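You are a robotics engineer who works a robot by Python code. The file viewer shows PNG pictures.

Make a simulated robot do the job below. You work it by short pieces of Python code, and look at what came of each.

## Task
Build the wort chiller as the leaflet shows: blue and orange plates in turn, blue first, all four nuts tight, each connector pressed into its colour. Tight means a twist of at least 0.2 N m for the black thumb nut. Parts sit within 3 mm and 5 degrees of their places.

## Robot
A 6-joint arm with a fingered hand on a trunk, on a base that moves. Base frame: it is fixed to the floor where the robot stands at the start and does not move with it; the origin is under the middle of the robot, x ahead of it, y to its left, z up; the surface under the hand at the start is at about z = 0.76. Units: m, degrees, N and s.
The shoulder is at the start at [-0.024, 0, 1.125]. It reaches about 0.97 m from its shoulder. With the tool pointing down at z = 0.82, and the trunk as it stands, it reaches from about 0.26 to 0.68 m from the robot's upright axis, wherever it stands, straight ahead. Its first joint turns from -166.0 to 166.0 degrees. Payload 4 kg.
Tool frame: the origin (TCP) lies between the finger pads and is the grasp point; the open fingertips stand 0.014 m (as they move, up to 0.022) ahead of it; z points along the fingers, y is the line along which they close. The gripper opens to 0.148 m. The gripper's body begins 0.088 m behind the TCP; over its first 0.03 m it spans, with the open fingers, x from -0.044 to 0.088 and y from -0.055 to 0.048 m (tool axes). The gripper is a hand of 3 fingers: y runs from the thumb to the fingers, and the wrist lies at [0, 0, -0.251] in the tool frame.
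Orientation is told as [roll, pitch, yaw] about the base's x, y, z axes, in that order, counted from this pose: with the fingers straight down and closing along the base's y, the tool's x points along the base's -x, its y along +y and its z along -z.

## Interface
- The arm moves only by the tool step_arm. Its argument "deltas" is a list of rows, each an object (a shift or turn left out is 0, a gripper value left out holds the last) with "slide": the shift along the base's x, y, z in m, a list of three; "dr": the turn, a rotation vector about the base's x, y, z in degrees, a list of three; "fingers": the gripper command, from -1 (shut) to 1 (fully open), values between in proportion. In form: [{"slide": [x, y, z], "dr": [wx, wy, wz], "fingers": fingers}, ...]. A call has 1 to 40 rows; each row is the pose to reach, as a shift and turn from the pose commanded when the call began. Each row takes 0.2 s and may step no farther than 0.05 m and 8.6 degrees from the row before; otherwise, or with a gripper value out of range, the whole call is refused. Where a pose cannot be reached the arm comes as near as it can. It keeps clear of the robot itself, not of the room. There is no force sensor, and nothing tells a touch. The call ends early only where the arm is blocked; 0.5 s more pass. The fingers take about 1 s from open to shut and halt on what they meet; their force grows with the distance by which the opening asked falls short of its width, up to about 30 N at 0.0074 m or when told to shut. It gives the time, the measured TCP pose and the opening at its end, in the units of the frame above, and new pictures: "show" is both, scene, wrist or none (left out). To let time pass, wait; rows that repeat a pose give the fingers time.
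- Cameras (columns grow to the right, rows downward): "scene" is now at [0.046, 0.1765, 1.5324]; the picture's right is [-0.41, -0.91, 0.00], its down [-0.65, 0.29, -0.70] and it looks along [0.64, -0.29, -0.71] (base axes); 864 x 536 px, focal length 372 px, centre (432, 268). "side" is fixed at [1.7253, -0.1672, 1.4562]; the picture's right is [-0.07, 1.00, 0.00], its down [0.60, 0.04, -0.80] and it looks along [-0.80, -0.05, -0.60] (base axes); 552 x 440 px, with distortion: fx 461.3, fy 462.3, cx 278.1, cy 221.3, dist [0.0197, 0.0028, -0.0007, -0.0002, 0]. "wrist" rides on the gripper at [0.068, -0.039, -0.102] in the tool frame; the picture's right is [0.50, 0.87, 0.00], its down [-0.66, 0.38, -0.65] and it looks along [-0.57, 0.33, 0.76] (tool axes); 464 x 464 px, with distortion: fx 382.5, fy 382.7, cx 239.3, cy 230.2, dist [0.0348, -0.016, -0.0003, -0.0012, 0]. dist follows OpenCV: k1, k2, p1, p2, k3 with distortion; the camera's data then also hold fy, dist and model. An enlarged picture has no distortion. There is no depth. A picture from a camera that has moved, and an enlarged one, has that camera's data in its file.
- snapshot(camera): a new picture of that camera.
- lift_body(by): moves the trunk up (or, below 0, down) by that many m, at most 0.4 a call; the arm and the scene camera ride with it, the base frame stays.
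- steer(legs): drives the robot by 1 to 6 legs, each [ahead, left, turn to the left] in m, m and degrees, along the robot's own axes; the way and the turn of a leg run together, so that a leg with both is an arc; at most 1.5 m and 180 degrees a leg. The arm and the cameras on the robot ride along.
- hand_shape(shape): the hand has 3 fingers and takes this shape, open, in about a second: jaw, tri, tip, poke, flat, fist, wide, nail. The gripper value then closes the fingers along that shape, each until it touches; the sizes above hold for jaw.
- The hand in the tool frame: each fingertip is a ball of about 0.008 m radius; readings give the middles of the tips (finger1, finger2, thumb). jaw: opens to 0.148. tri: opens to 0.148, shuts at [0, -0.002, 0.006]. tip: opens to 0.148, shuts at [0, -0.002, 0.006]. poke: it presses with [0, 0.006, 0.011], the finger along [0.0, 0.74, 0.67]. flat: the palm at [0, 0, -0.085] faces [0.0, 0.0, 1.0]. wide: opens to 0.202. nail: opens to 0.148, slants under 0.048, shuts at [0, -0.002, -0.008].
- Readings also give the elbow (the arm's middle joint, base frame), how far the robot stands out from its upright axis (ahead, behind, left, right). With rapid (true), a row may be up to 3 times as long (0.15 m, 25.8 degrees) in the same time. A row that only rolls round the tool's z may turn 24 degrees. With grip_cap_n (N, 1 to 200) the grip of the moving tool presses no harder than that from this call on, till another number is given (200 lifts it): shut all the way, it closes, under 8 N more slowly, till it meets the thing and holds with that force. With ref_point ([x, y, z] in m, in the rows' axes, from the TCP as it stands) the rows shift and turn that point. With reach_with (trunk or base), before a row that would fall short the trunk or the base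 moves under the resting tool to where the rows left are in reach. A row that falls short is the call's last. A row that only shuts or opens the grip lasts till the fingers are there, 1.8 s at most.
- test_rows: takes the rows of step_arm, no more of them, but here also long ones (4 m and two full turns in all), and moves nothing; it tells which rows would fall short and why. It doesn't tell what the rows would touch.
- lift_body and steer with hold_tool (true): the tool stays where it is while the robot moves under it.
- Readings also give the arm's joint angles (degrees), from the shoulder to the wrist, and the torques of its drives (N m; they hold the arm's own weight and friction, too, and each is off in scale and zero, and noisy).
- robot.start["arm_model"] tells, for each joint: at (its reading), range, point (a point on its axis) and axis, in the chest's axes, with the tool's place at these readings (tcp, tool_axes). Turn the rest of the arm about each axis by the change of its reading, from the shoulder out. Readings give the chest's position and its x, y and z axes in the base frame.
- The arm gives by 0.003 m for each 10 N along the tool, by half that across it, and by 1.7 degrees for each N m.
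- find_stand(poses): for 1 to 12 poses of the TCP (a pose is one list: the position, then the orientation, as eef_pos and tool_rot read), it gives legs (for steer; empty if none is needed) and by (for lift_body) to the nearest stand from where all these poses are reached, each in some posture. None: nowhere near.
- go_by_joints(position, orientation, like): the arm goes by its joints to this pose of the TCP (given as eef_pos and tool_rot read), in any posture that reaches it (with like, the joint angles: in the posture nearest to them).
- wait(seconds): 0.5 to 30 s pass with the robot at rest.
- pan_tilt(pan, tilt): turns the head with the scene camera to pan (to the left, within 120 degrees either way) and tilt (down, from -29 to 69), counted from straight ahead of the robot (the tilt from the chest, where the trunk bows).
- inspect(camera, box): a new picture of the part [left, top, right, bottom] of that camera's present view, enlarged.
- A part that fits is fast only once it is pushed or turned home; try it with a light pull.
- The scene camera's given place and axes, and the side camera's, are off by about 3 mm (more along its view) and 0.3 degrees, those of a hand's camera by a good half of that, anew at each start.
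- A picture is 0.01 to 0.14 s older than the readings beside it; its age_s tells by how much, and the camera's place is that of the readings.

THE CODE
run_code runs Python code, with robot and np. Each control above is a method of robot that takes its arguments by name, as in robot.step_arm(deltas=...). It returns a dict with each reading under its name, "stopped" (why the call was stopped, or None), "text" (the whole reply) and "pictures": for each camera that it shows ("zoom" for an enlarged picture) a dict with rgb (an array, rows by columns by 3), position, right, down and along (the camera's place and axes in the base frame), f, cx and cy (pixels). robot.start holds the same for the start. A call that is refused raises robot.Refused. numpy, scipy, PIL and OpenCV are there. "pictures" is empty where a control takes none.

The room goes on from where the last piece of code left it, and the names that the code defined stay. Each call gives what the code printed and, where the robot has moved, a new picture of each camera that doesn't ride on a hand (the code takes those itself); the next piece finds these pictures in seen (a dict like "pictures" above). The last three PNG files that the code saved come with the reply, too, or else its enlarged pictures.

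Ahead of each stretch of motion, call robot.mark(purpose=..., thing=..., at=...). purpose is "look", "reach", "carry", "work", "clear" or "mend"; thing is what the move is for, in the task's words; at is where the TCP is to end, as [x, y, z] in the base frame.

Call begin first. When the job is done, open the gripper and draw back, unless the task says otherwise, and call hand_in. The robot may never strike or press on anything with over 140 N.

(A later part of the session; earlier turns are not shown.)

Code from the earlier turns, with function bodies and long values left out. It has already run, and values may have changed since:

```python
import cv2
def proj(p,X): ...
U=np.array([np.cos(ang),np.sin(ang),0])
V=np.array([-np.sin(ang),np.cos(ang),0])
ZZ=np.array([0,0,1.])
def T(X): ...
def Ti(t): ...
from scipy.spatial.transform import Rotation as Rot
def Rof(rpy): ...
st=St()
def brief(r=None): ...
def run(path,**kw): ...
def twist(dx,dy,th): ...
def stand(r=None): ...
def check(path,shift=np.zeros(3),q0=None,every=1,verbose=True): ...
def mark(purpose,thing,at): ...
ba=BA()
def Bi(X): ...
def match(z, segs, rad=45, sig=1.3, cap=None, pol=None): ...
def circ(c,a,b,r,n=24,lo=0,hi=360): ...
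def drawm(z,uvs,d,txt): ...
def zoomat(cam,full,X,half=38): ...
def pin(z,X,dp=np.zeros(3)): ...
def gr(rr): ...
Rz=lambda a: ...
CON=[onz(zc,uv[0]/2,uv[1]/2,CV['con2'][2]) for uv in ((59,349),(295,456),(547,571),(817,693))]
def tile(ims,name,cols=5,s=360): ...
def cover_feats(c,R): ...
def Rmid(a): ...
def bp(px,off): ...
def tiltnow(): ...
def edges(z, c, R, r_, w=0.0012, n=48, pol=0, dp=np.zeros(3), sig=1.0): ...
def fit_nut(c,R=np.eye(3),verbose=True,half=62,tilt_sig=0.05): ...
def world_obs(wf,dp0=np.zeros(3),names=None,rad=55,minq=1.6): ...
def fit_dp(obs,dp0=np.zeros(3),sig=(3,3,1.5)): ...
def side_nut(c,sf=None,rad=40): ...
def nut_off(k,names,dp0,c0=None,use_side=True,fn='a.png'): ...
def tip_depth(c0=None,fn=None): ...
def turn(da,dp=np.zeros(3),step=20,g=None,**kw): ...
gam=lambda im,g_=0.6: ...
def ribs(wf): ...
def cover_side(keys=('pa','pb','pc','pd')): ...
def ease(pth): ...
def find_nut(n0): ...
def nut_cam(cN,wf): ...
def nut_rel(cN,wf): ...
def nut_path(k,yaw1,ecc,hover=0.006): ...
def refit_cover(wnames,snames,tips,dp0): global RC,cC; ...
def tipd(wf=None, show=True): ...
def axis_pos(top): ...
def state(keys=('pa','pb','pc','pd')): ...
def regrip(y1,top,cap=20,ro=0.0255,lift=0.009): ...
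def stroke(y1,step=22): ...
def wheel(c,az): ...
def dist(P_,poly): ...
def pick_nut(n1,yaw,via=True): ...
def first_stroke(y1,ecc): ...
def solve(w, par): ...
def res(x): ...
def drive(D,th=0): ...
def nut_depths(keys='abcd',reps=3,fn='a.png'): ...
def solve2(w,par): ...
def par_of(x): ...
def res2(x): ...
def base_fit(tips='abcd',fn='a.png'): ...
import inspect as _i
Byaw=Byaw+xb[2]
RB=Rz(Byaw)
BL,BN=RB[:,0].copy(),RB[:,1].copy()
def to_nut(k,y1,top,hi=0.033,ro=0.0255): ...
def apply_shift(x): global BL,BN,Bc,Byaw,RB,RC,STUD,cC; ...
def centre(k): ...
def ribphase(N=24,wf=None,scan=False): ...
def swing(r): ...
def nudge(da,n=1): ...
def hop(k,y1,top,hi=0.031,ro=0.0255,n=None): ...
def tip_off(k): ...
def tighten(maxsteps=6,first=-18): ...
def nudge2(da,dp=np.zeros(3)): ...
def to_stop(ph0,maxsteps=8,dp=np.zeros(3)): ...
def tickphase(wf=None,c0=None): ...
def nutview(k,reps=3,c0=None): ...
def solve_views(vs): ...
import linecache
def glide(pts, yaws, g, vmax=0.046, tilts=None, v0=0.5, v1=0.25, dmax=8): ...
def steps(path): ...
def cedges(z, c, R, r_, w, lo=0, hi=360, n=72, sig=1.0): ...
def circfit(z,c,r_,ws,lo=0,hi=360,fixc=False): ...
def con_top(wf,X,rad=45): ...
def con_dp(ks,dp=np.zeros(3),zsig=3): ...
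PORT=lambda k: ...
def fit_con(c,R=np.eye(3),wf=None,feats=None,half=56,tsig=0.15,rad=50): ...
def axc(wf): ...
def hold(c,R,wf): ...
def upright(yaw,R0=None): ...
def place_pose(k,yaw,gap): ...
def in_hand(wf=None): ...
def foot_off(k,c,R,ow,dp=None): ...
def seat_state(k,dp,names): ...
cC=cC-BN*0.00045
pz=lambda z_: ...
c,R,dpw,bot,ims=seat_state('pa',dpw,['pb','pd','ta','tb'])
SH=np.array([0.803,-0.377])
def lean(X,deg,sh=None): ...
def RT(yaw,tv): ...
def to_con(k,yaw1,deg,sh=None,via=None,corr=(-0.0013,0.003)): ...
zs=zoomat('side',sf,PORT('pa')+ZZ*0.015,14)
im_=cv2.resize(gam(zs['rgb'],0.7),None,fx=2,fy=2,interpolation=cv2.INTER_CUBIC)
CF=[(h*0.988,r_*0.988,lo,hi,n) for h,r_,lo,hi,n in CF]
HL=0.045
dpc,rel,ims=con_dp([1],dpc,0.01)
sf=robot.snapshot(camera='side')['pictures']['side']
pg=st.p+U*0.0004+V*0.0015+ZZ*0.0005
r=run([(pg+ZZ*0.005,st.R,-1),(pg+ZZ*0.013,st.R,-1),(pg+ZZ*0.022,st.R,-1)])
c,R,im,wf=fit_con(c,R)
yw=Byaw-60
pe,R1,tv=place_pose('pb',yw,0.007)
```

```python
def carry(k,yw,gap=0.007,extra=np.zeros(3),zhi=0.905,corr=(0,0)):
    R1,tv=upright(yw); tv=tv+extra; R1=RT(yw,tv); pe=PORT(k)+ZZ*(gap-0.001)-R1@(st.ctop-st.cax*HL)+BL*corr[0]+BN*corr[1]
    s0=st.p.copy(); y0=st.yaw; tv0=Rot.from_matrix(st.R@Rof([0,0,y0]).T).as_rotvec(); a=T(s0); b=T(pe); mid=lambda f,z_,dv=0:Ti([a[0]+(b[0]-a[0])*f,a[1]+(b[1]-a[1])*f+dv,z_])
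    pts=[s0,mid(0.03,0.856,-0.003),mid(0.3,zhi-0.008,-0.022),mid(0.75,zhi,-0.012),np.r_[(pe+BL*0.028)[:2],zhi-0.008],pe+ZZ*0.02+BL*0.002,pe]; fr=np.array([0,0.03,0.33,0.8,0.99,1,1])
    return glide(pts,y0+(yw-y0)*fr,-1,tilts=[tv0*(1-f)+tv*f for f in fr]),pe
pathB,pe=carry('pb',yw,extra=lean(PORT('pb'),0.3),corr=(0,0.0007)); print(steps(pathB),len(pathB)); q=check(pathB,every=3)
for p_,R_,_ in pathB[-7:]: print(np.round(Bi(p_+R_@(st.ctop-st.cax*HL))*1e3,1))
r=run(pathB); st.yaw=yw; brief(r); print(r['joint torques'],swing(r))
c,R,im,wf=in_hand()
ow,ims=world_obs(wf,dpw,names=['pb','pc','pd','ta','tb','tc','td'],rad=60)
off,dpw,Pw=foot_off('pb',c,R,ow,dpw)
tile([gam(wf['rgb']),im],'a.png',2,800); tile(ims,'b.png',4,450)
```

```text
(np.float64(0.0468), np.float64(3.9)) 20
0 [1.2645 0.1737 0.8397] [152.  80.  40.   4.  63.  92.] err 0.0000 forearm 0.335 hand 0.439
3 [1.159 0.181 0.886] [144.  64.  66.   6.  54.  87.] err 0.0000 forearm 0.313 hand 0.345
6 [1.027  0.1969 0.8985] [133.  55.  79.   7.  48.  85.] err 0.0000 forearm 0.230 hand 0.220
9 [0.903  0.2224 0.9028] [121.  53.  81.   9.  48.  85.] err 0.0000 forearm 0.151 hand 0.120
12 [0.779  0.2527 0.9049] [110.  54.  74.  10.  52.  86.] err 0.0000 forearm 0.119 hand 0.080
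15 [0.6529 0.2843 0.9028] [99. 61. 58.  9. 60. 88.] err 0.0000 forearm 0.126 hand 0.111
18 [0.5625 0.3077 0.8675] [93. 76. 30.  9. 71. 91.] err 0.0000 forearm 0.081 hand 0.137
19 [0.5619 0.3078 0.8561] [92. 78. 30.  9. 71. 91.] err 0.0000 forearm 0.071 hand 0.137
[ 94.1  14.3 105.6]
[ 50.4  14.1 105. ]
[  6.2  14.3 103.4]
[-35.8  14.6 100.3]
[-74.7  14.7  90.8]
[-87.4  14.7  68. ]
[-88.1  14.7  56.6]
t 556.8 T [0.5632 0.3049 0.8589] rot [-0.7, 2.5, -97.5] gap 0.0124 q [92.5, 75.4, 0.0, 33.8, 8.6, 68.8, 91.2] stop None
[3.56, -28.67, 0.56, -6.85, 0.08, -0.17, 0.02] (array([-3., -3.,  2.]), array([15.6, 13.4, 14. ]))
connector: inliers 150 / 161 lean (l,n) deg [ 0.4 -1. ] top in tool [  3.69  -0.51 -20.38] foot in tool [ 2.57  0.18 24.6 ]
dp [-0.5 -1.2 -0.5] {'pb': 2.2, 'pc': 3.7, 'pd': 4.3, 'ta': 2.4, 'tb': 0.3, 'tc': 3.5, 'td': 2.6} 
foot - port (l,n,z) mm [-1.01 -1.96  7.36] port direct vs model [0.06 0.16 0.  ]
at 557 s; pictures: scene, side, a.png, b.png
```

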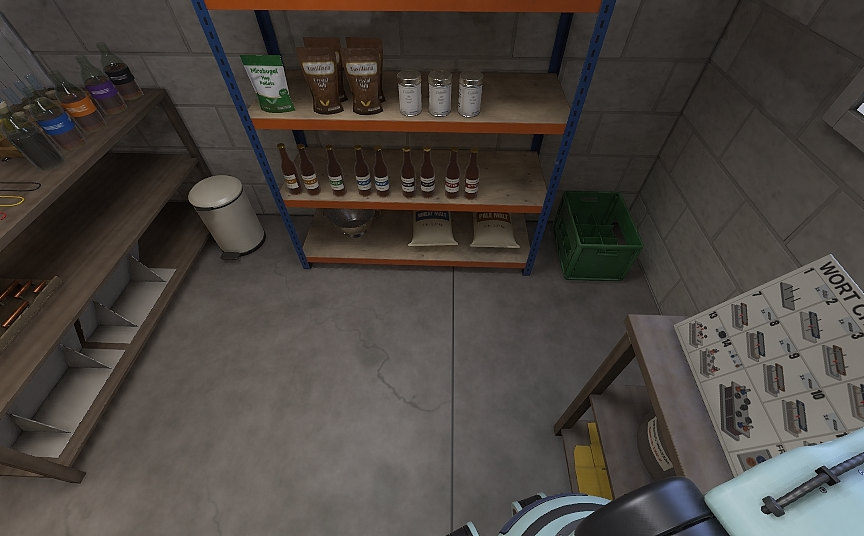

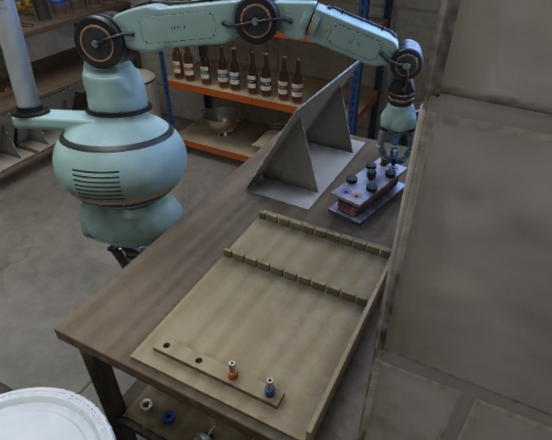

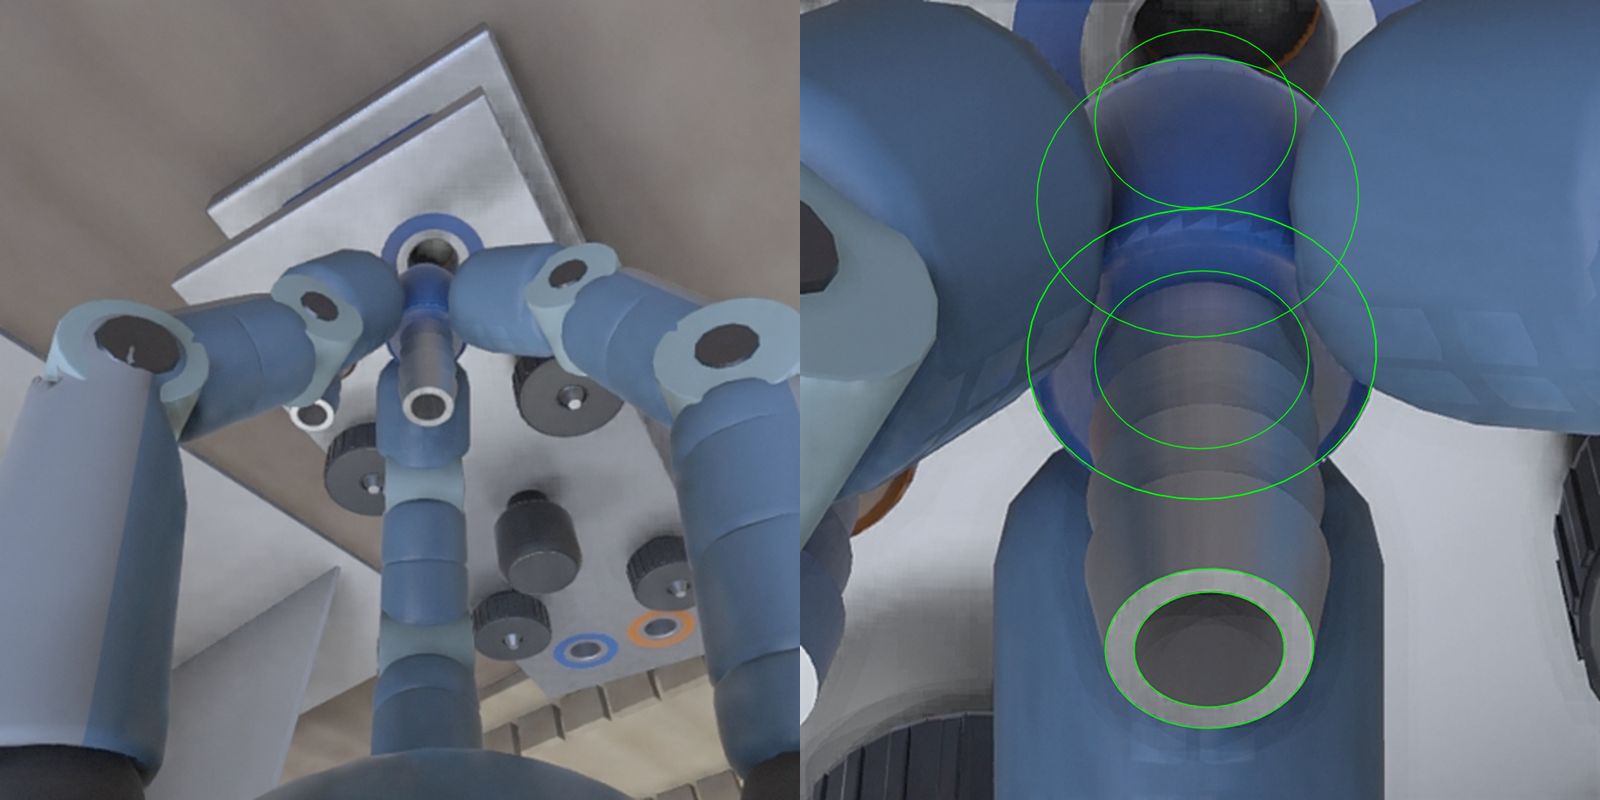

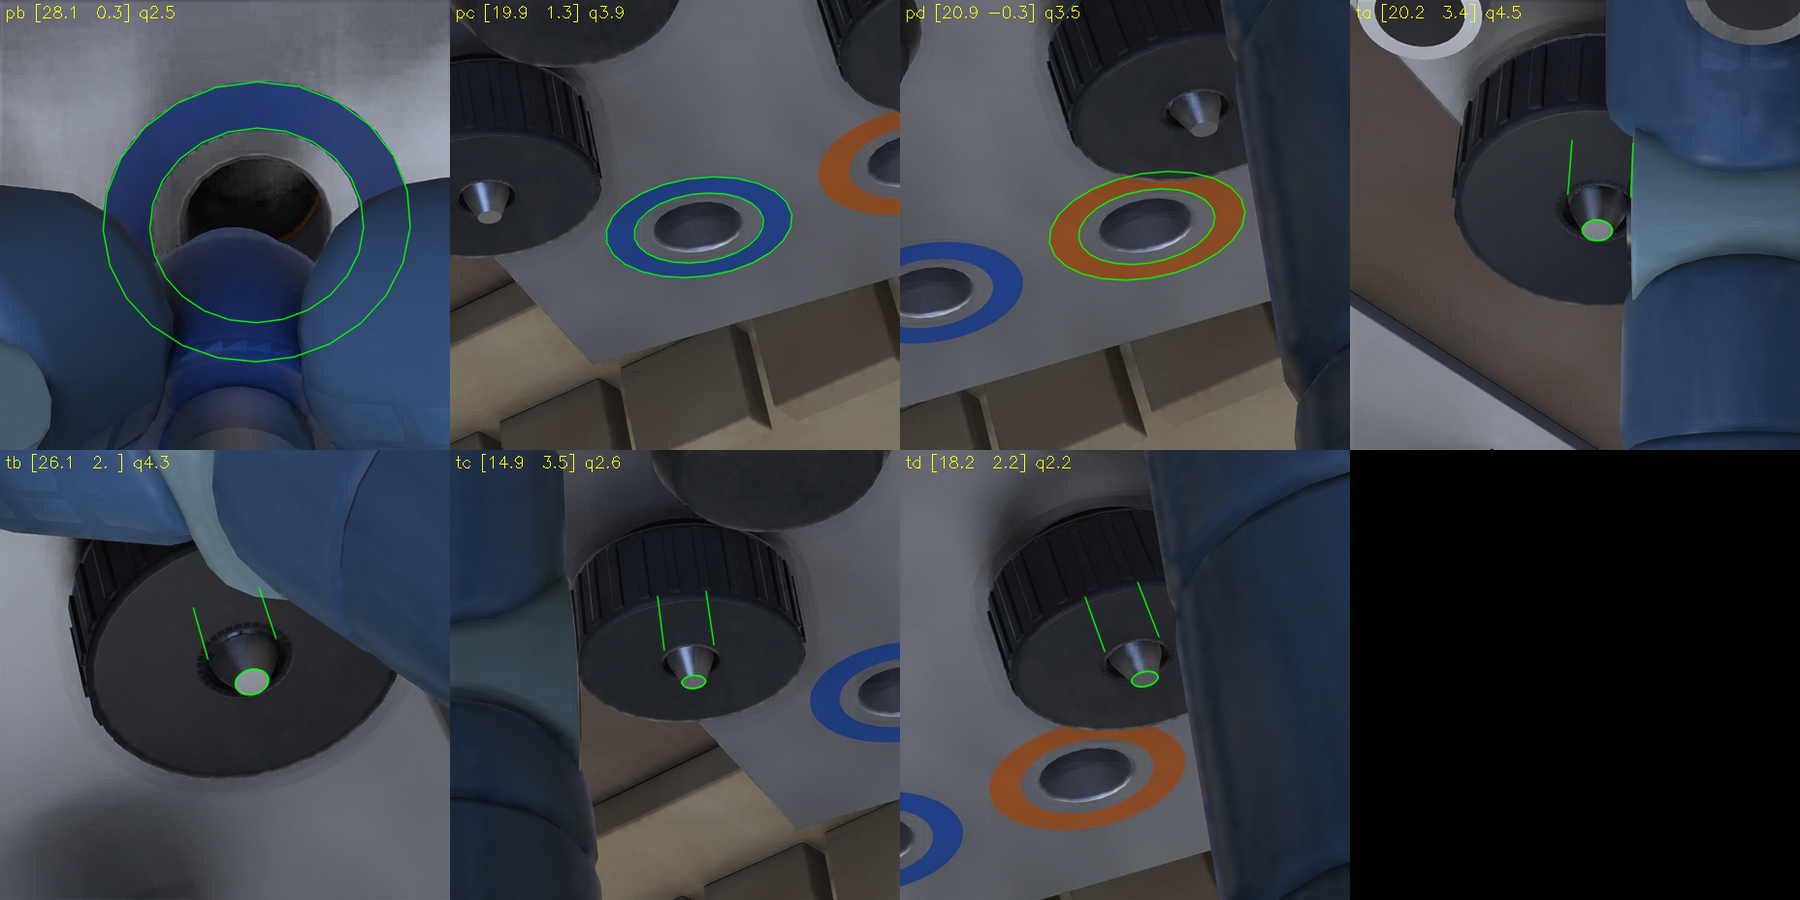

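```python
def side_fix(k,c,R,dp,wf,Pw):
    sf=robot.snapshot(camera='side')['pictures']['side']; zs=zoomat('side',sf,PORT(k)+ZZ*0.024,16)
    d0,q0,uv0=match(zs,[circ(Pw+dp,BL,BN,r_) for r_ in (0.0087,0.0125)],rad=10,sig=0.9)
    d1,q1,uv1=match(zs,[circ(c+dp,R[:,0],R[:,1],r_) for r_ in (0.0032,0.0044)],rad=14,sig=0.9)
    o=ba.corr(ba.par,'wrist',None,wf,wf)['position']; u=(c-o)/np.linalg.norm(c-o); J=pin(zs,c+dp+u*0.001)-pin(zs,c+dp); s=(d1-d0)@J/(J@J)
    print('side: port',np.round(d0,1),'q%.1f'%q0,'top',np.round(d1,1),'q%.1f'%q1,'along ray %.2f mm'%s,'left over px',np.round(d1-d0-s*J,1),'J',np.round(J,1))
    im=drawm(dict(zs,rgb=gam(zs['rgb'],0.7)),uv0,d0,''); im=drawm(dict(zs,rgb=im),uv1,d1,'')
    c2=c+u*s*0.001; foot=o+(c-R[:,2]*HL-o)*(1+s*0.001/np.linalg.norm(c-o)); off=RB.T@(foot-Pw); print('foot - port',np.round(off*1e3,2)); return off,im
off2,im=side_fix('pb',c,R,dpw,wf,Pw); tile([im],'a.png',1,1000)
```

```text
side: port [0.  0.2] q2.1 top [-3.9  3.7] q2.3 along ray 0.95 mm left over px [-0.6 -0.5] J [-3.5  4.2]
foot - port [-0.48 -2.23  6.26]
at 557 s; pictures: a.png
```

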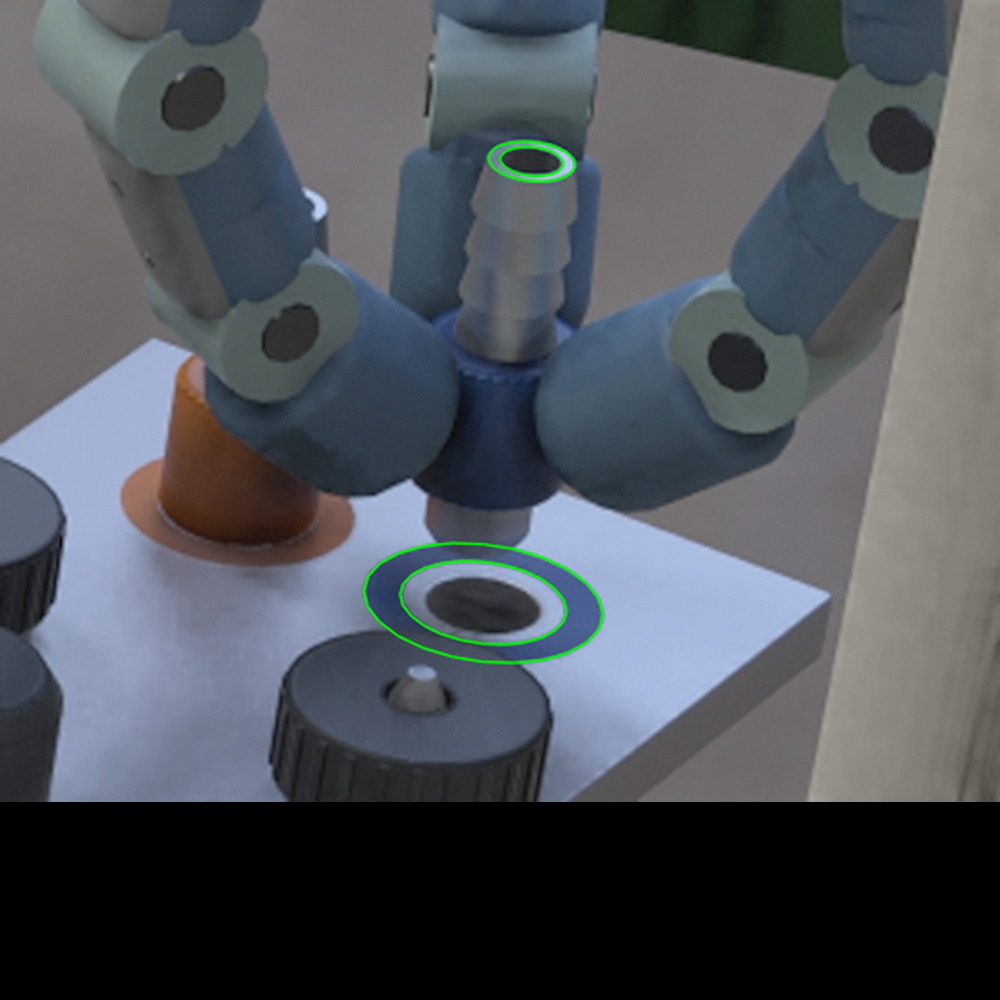

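```python
def recheck(k,names):
    global dpw
    c,R,im,wf=in_hand(); ow,ims=world_obs(wf,dpw,names=names,rad=45); off,dpw,Pw=foot_off(k,c,R,ow,dpw); off2,im2=side_fix(k,c,R,dpw,wf,Pw); return off,off2,[im,im2]
p1=st.p-BL*off2[0]-BN*off2[1]-ZZ*0.003; mark('carry','blue connector',p1-ZZ*0.012)
r=run([(p1,st.R,-1)]); brief(r); print(r['joint torques'])
off,off2,ims=recheck('pb',['pb','pc','pd','tb','tc'])
if np.linalg.norm(off2[:2])<0.0012:
    p1=st.p-(BL*off2[0]+BN*off2[1])*0.7
    r=run([(p1-ZZ*0.004,st.R,-1),(p1-ZZ*0.008,st.R,-1)]); brief(r); print(r['joint torques'],swing(r))
    c,R,dpw,bot,ims2=seat_state('pb',dpw,['pc','pd','tb','tc']); ims+=ims2
tile(ims,'a.png',4,480)
```

```text
t 557.5 T [0.5654 0.3089 0.8563] rot [-0.7, 2.5, -97.5] gap 0.0121 q [92.7, 76.6, 0.0, 32.0, 8.6, 69.4, 91.2] stop None
[3.07, -27.44, 0.33, -6.98, 0.07, -0.05, 0.18]
connector: inliers 152 / 163 lean (l,n) deg [ 0.4 -1. ] top in tool [  3.68  -0.52 -20.38] foot in tool [ 2.59  0.14 24.6 ]
dp [ 0.3 -1.1 -1.5] {'pb': 0.1, 'pc': 3.0, 'pd': 3.8, 'tb': 1.6, 'tc': 3.6} 
foot - port (l,n,z) mm [-0.26  1.19  4.02] port direct vs model [ 0.04  0.   -0.  ]
side: port [0.8 0.4] q1.9 top [-2.7  3.2] q2.5 along ray 0.79 mm left over px [-0.7 -0.6] J [-3.5  4.2]
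foot - port [0.18 0.97 3.1 ]
t 558.4 T [0.5644 0.3071 0.848 ] rot [-0.6, 2.6, -97.4] gap 0.0132 q [92.6, 77.0, 0.0, 32.2, 8.6, 68.7, 91.2] stop None
[3.39, -24.59, 0.4, -4.73, 0.01, -0.25, 0.03] (array([ 1., -3., -2.]), array([13.6, 13.4, 14.1]))
connector: inliers 146 / 156 lean (l,n) deg [ 1.2 -1.1] top in tool [  3.03   0.03 -20.77] foot in tool [ 2.18  0.1  24.22]
dp [ 0.6 -2.8 -0.3] {'pc': 4.6, 'pd': 5.1, 'tb': 2.1, 'tc': 2.5} 
body bottom - port [ 0.19 -0.14  4.56] top [ 0.99 -0.84 42.55]
at 558 s; pictures: scene, side, a.png
```

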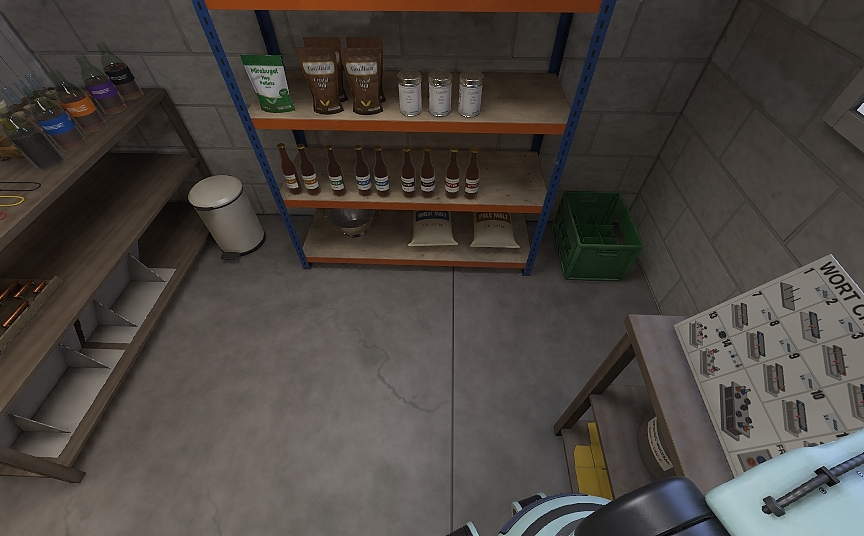

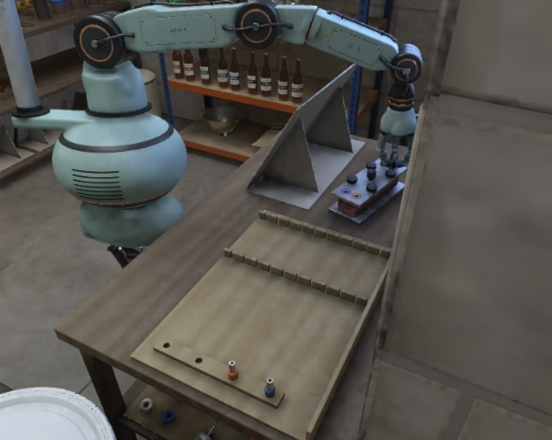

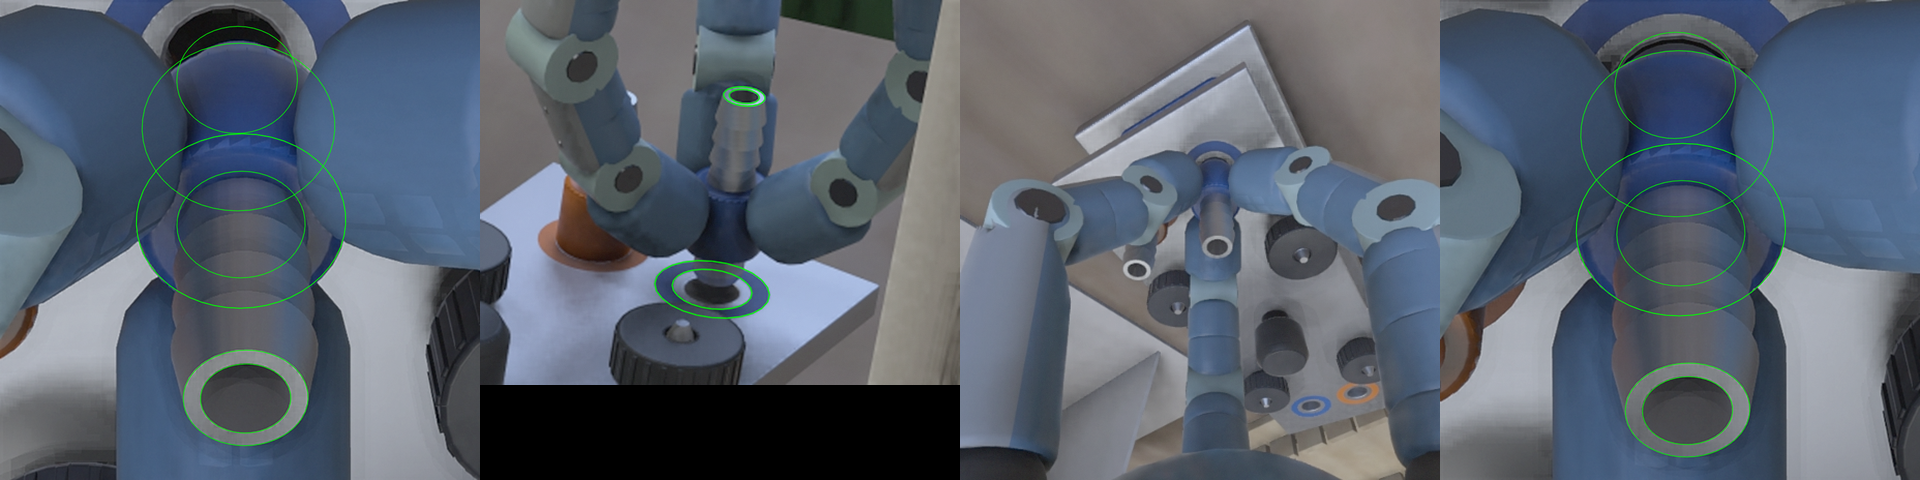

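```python
def press(k,names,depth=0.018):
    global dpw
    p2=st.p.copy(); r=run([(p2-ZZ*depth*f,st.R,-1) for f in (0.12,0.33,0.56,0.8,1.0)],grip_cap_n=22); brief(r); print(r['joint torques'],swing(r),r['fingertips'],T(st.p))
    c,R,dpw,bot,ims=seat_state(k,dpw,names)
    sf=robot.snapshot(camera='side')['pictures']['side']; return ims+[gam(zoomat('side',sf,PORT(k)+ZZ*0.018,15)['rgb'],0.7)]
mark('work','blue connector',st.p-ZZ*0.006)
ims=press('pb',['pc','pd','tb','tc']); tile(ims,'a.png',3,640)
```

```text
t 559.6 T [0.5648 0.3088 0.8421] rot [-0.7, 3.0, -97.6] gap 0.0145 q [92.5, 78.4, 0.0, 30.9, 8.7, 68.4, 91.2] stop None
[2.79, -10.39, 0.7, 1.78, -0.38, -0.59, 0.04] (array([-0.,  7., -0.]), array([12.8, 12.1, 12.8])) [[0.0111, 0.0064, 0.0035], [-0.0111, 0.0048, 0.005], [-0.0001, -0.0128, 0.0049]] [0.5626 0.3093 0.8271]
connector: inliers 158 / 167 lean (l,n) deg [-0.7  0.5] top in tool [  3.37   0.24 -22.06] foot in tool [ 0.39  1.06 22.83]
dp [-0.4 -1.8  0.3] {'pc': 3.4, 'pd': 4.0, 'tb': 3.0, 'tc': 36.1} 
body bottom - port [ 0.74 -0.52 -1.54] top [ 0.28 -0.17 36.45]
at 560 s; pictures: scene, side, a.png
```

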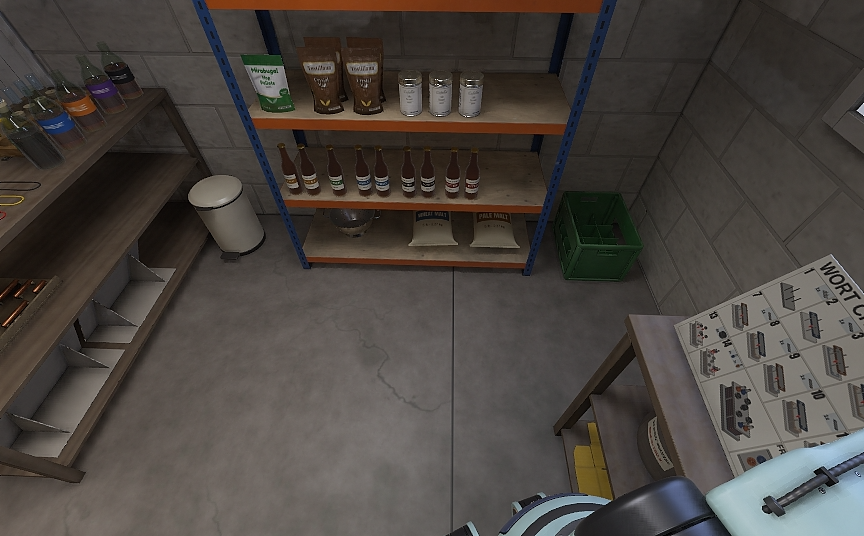

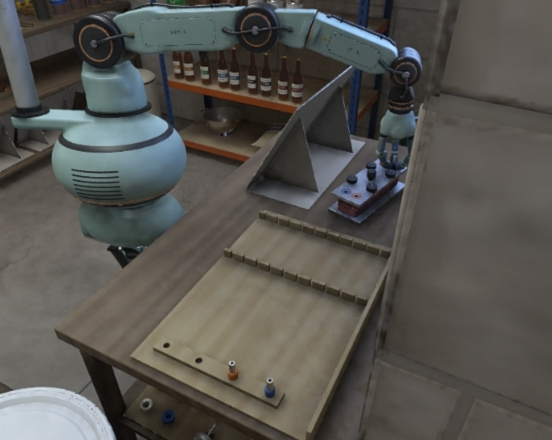

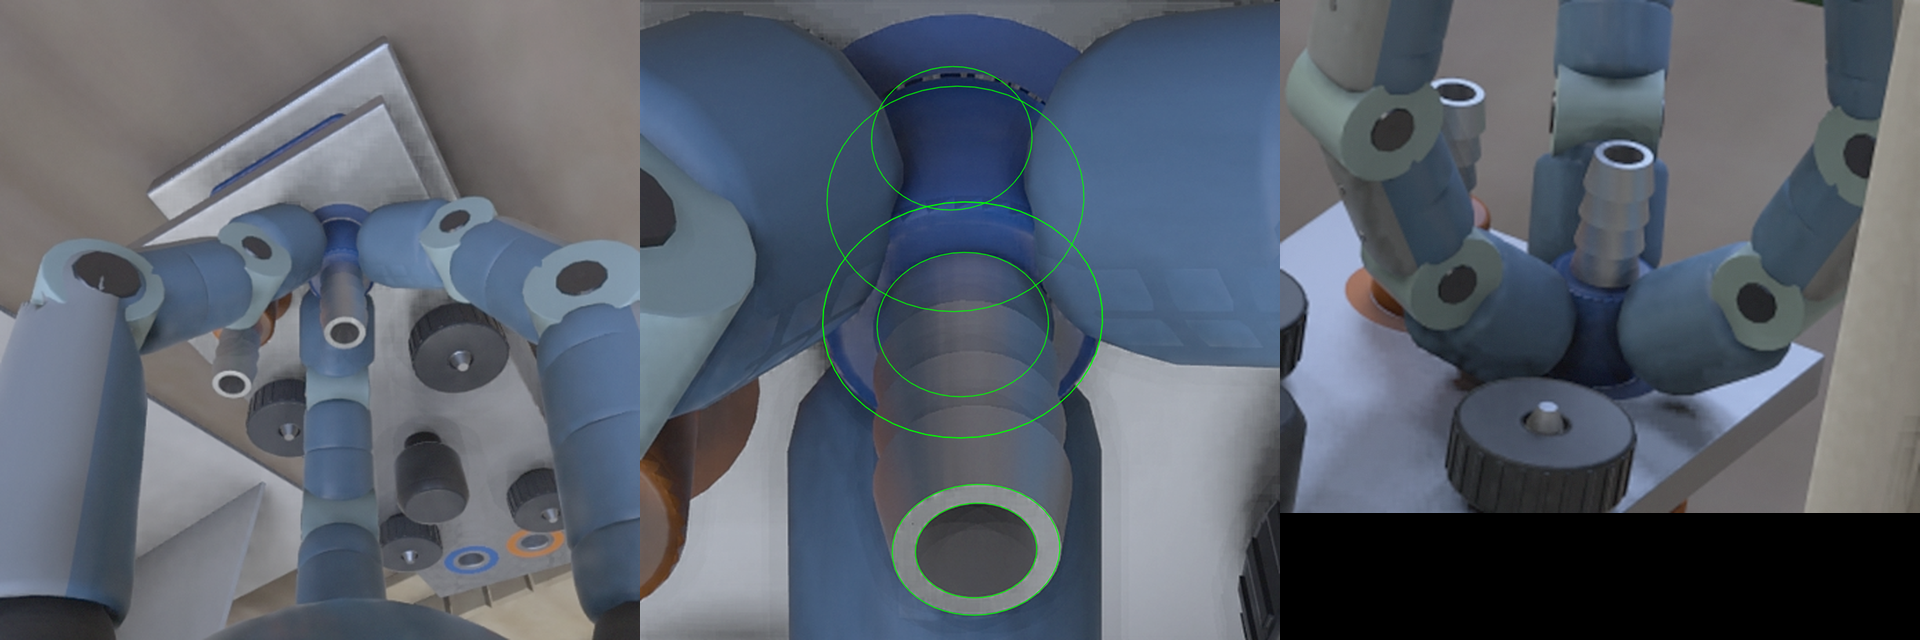

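```python
def pull(k,names,dz=0.0172):
    global dpw
    p2=st.p.copy(); r=run([(p2+ZZ*dz*0.55,st.R,-1),(p2+ZZ*dz,st.R,-1)]); brief(r); print(r['joint torques'],T(st.p))
    c,R,dpw,bot,ims=seat_state(k,dpw,names); return ims
mark('work','blue connector',st.p+ZZ*0.017)
ims=pull('pb',['pc','pd','tb']); tile(ims,'a.png',2,700)
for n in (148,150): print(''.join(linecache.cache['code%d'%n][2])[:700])
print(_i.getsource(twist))
```

```text
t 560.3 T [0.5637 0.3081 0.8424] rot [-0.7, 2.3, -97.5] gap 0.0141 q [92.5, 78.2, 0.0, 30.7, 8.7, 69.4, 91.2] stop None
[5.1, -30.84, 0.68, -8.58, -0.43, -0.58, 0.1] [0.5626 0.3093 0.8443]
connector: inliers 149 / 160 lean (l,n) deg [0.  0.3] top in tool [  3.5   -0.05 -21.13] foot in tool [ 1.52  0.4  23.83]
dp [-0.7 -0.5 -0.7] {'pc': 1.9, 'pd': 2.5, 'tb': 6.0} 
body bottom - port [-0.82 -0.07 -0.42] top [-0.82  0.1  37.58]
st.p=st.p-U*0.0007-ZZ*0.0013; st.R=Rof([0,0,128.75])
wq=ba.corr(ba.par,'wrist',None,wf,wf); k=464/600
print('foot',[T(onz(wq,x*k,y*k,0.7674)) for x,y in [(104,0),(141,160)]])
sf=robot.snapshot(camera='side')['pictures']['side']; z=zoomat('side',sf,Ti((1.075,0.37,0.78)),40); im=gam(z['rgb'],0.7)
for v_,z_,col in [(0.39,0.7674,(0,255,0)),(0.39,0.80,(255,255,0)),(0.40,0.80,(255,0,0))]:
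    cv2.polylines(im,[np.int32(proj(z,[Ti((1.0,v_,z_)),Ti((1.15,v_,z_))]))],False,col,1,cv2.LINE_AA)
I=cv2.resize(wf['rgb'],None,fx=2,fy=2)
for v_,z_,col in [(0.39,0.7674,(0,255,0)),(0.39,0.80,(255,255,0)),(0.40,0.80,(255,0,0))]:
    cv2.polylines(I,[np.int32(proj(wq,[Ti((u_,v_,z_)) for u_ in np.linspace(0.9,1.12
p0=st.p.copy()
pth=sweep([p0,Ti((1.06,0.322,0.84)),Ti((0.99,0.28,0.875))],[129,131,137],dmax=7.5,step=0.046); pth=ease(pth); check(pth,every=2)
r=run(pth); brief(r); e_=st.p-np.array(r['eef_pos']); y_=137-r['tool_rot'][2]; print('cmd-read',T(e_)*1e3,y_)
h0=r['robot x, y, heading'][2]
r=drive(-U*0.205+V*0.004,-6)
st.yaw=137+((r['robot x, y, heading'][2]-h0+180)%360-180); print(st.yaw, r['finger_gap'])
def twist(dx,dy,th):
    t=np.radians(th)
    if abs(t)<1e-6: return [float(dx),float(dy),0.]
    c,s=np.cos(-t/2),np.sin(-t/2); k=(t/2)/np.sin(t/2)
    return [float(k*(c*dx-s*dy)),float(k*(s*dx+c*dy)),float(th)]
at 560 s; pictures: scene, side, a.png
```

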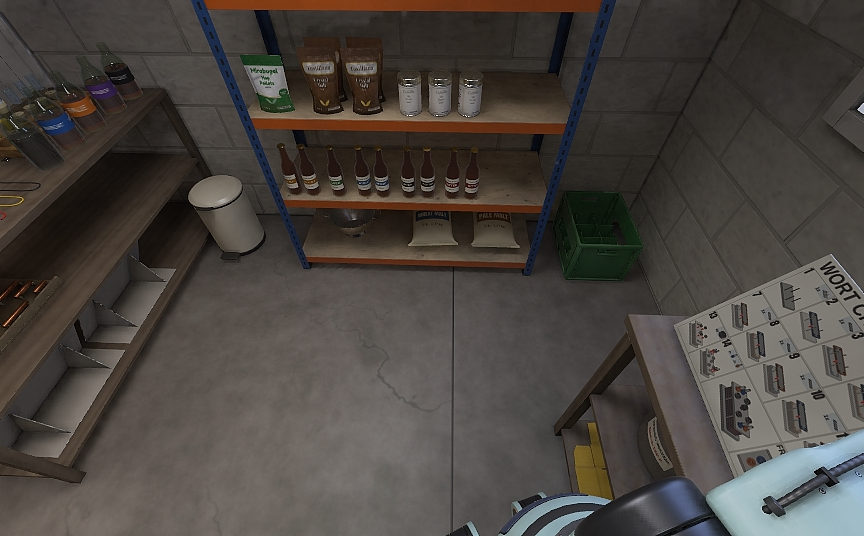

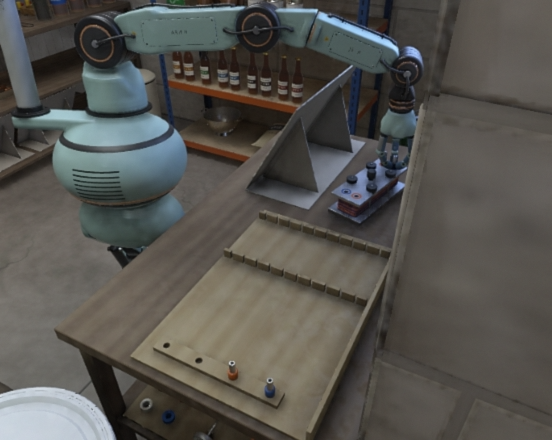

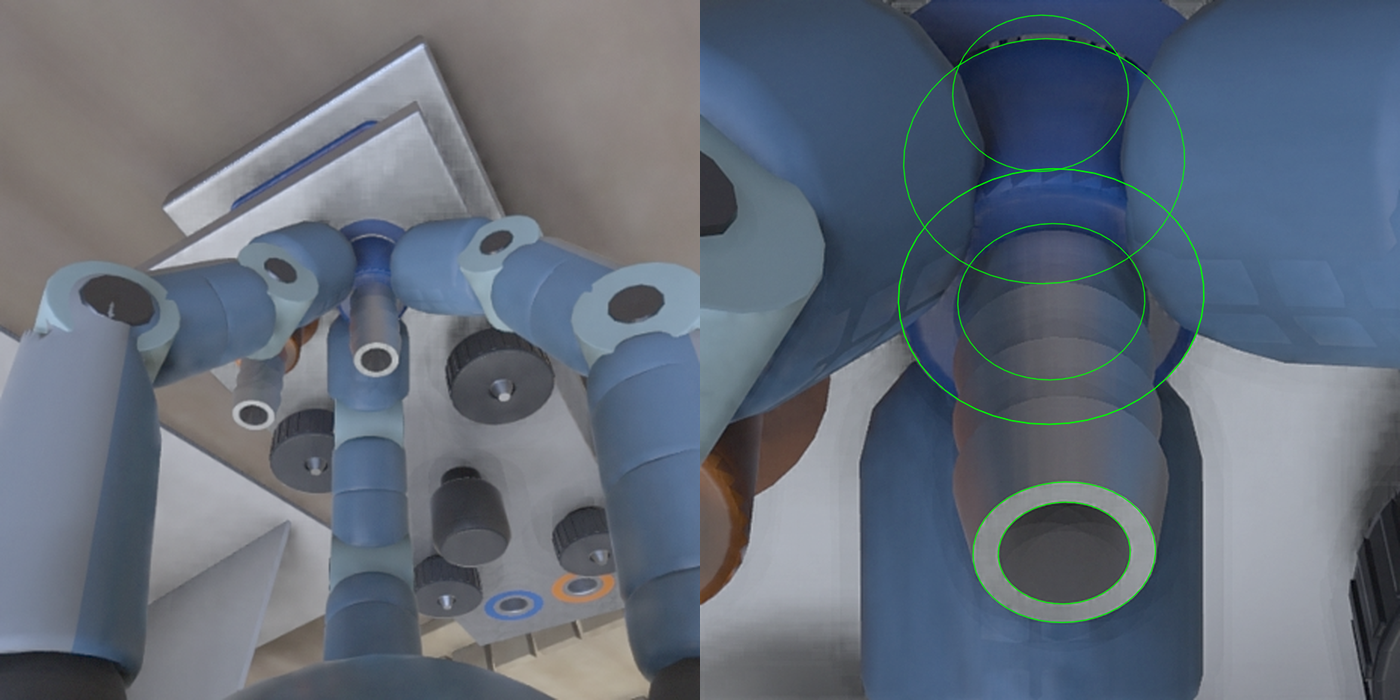

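```python
g_=gr(0.021); s0=st.p.copy()
mark('clear','blue connector',s0+ZZ*0.056)
r=run([(s0-ZZ*0.002,st.R,g_),(s0+ZZ*0.012,st.R,g_),(s0+ZZ*0.038,st.R,g_),(s0+ZZ*0.056+U*0.012-V*0.004,st.R,g_)]); brief(r)
e_=st.p-np.array(r['eef_pos']); R_=st.R.copy(); h0=r['robot x, y, heading'][2]; y_=st.yaw
mark('reach','orange connector',CON[2]-ZZ*0.02)
r=drive(U*0.227-V*0.0005,0); dh=(r['robot x, y, heading'][2]-h0+180)%360-180
st.p=st.p+e_; st.R=Rz(dh)@R_; st.yaw=y_+dh; print(T(e_)*1e3,dh,r['text'][:200])
SH2=SH+stand()[0]-np.array([0.7812,-0.3865]); print(SH2)
sf=robot.snapshot(camera='side')['pictures']['side']; tile([gam(zoomat('side',sf,cC-BL*0.05+ZZ*0.01,24)['rgb'],0.7)],'a.png',1,1000)
```

```text
t 561.6 T [0.5775 0.3037 0.9029] rot [-0.7, 2.5, -97.5] gap 0.0266 q [94.1, 69.9, 0.0, 38.4, 8.7, 69.8, 89.8] stop None
t 563.6 T [0.8013 0.3033 0.9017] rot [-0.6, 2.6, -97.3] gap 0.0267 q [94.0, 70.0, 0.0, 38.2, 8.6, 70.0, 89.9] stop None
stand (array([ 1.0093, -0.3827]), 179.4)
[-2.9115  1.5484 -2.6307] 0.20000000000001705 time: 563.6
eef_pos: [0.8561, -0.0339, 0.9017]
tool_rot: [-0.6, 2.6, -97.3]
finger_gap: 0.0267
shape: jaw
fingertips: [[0.0179, 0.0102, 0.0057], [-0.0172, 0.0102, 0.0062], [-0.0001, -0.0208, 0.0051]]

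[ 1.0311 -0.3732]
at 564 s; pictures: scene, side, a.png
```

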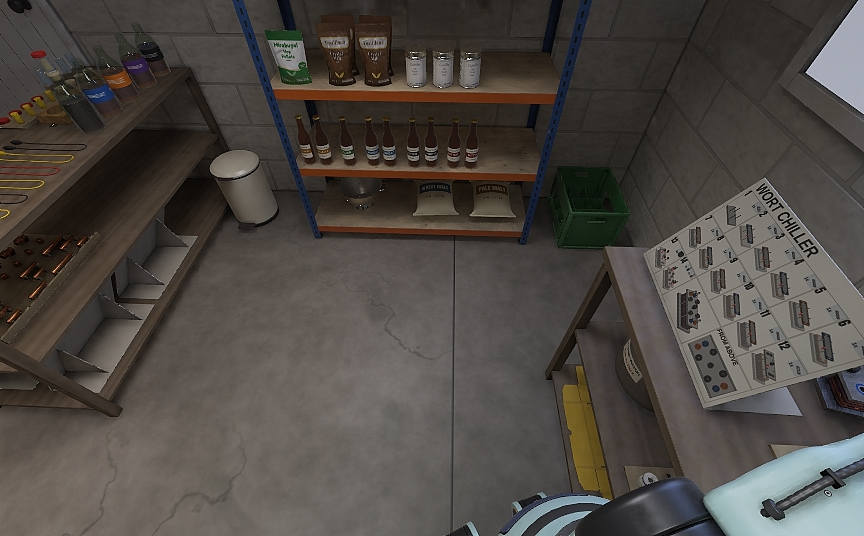

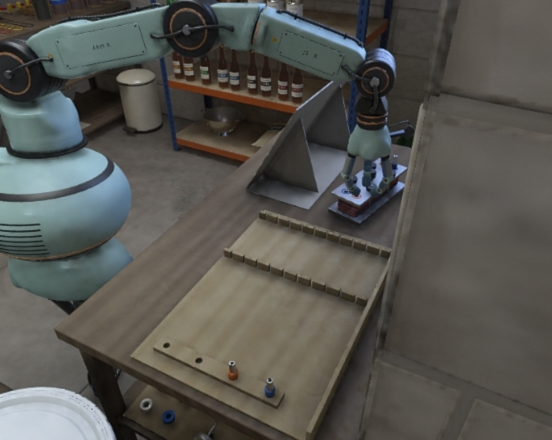

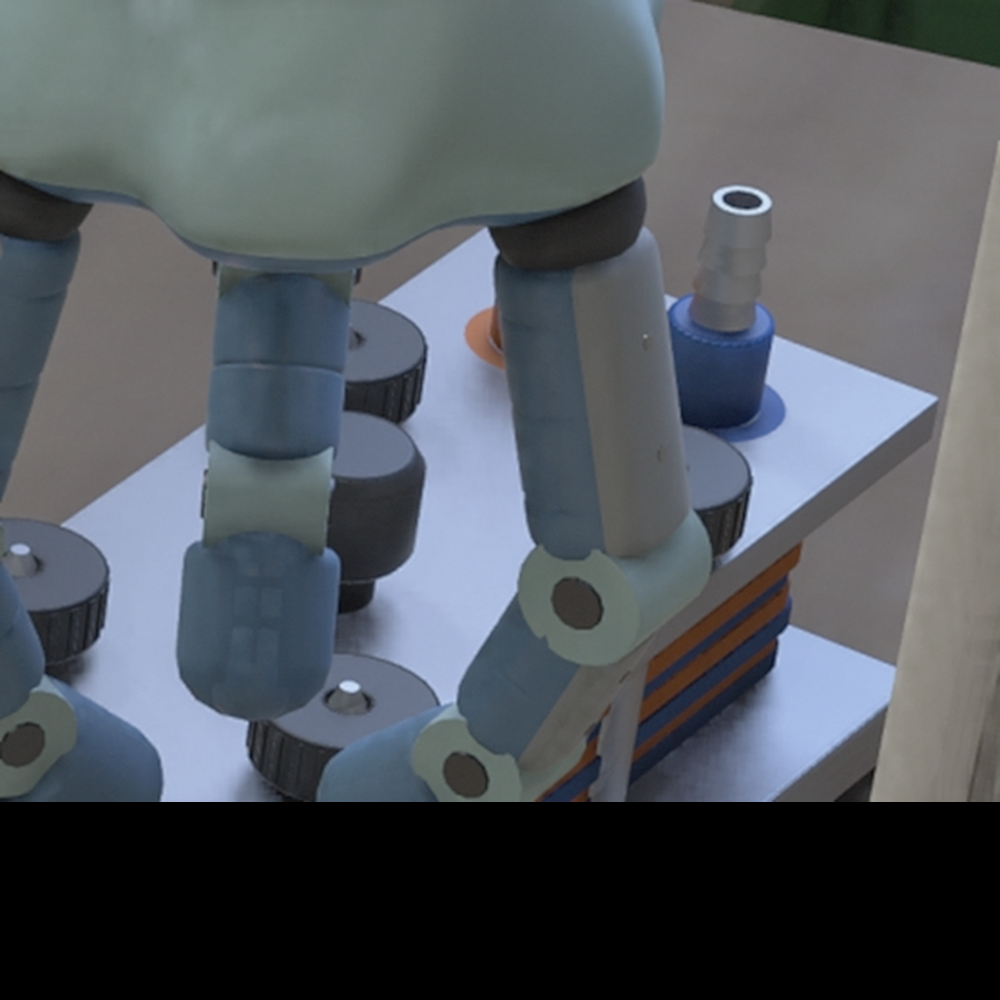

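```python
s0=st.p.copy(); y0=st.yaw; tv0=Rot.from_matrix(st.R@Rof([0,0,y0]).T).as_rotvec(); tv1=lean(CON[2],2,SH2); yp=-143.5
hov=CON[2]+ZZ*0.023+U*(-0.001)+V*0.001; a=T(s0); b=T(hov); mid=lambda f,z_,dv=0:Ti([a[0]+(b[0]-a[0])*f,a[1]+(b[1]-a[1])*f+dv,z_])
fr=np.array([0,0.5,0.96,1]); pathA=glide([s0,mid(0.5,0.895,-0.005),mid(0.95,0.864),hov],y0+(yp-y0)*fr,st.g,tilts=[tv0*(1-f)+tv1*f for f in fr]); print(steps(pathA),len(pathA)); q=check(pathA,every=4)
r=run(pathA); st.yaw=yp; brief(r); print(r['joint torques'],r['fingertips'])
wf=robot.snapshot(camera='wrist')['pictures']['wrist']
dpc,rel,ims=con_dp([2],np.array([0,0,0.0002]),0.01)
tile([gam(wf['rgb'])]+ims,'a.png',2,600)
```

```text
(np.float64(0.0461), np.float64(4.3)) 13
0 [0.8198 0.3012 0.899 ] [95. 68. 43.  9. 67. 90.] err 0.0000 forearm 0.138 hand 0.138
4 [0.9912 0.2753 0.8963] [109.  58.  67.   9.  55.  91.] err 0.0000 forearm 0.233 hand 0.224
8 [1.1688 0.2555 0.8837] [125.  60.  69.   8.  53.  93.] err 0.0000 forearm 0.357 hand 0.375
12 [1.2739 0.244  0.8374] [133.  69.  62.   7.  52.  95.] err 0.0000 forearm 0.413 hand 0.466
t 567.1 T [1.2753 0.2441 0.8404] rot [0.1, 2.2, -143.6] gap 0.0267 q [133.2, 68.6, 0.0, 61.8, 6.4, 52.9, 95.8] stop None
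[2.23, -26.83, 0.33, -6.13, -0.03, -0.1, 0.09] [[0.0179, 0.0102, 0.0057], [-0.0172, 0.0102, 0.0062], [-0.0001, -0.0208, 0.0051]]
2 [1.2741 0.2438 0.8142] r 3.212
dp (T) [ 0.78 -0.78  0.2 ] res [0. 0. 0.] top rel TCP (T) [ -0.28  -0.73 -24.73]
at 567 s; pictures: scene, side, a.png
```

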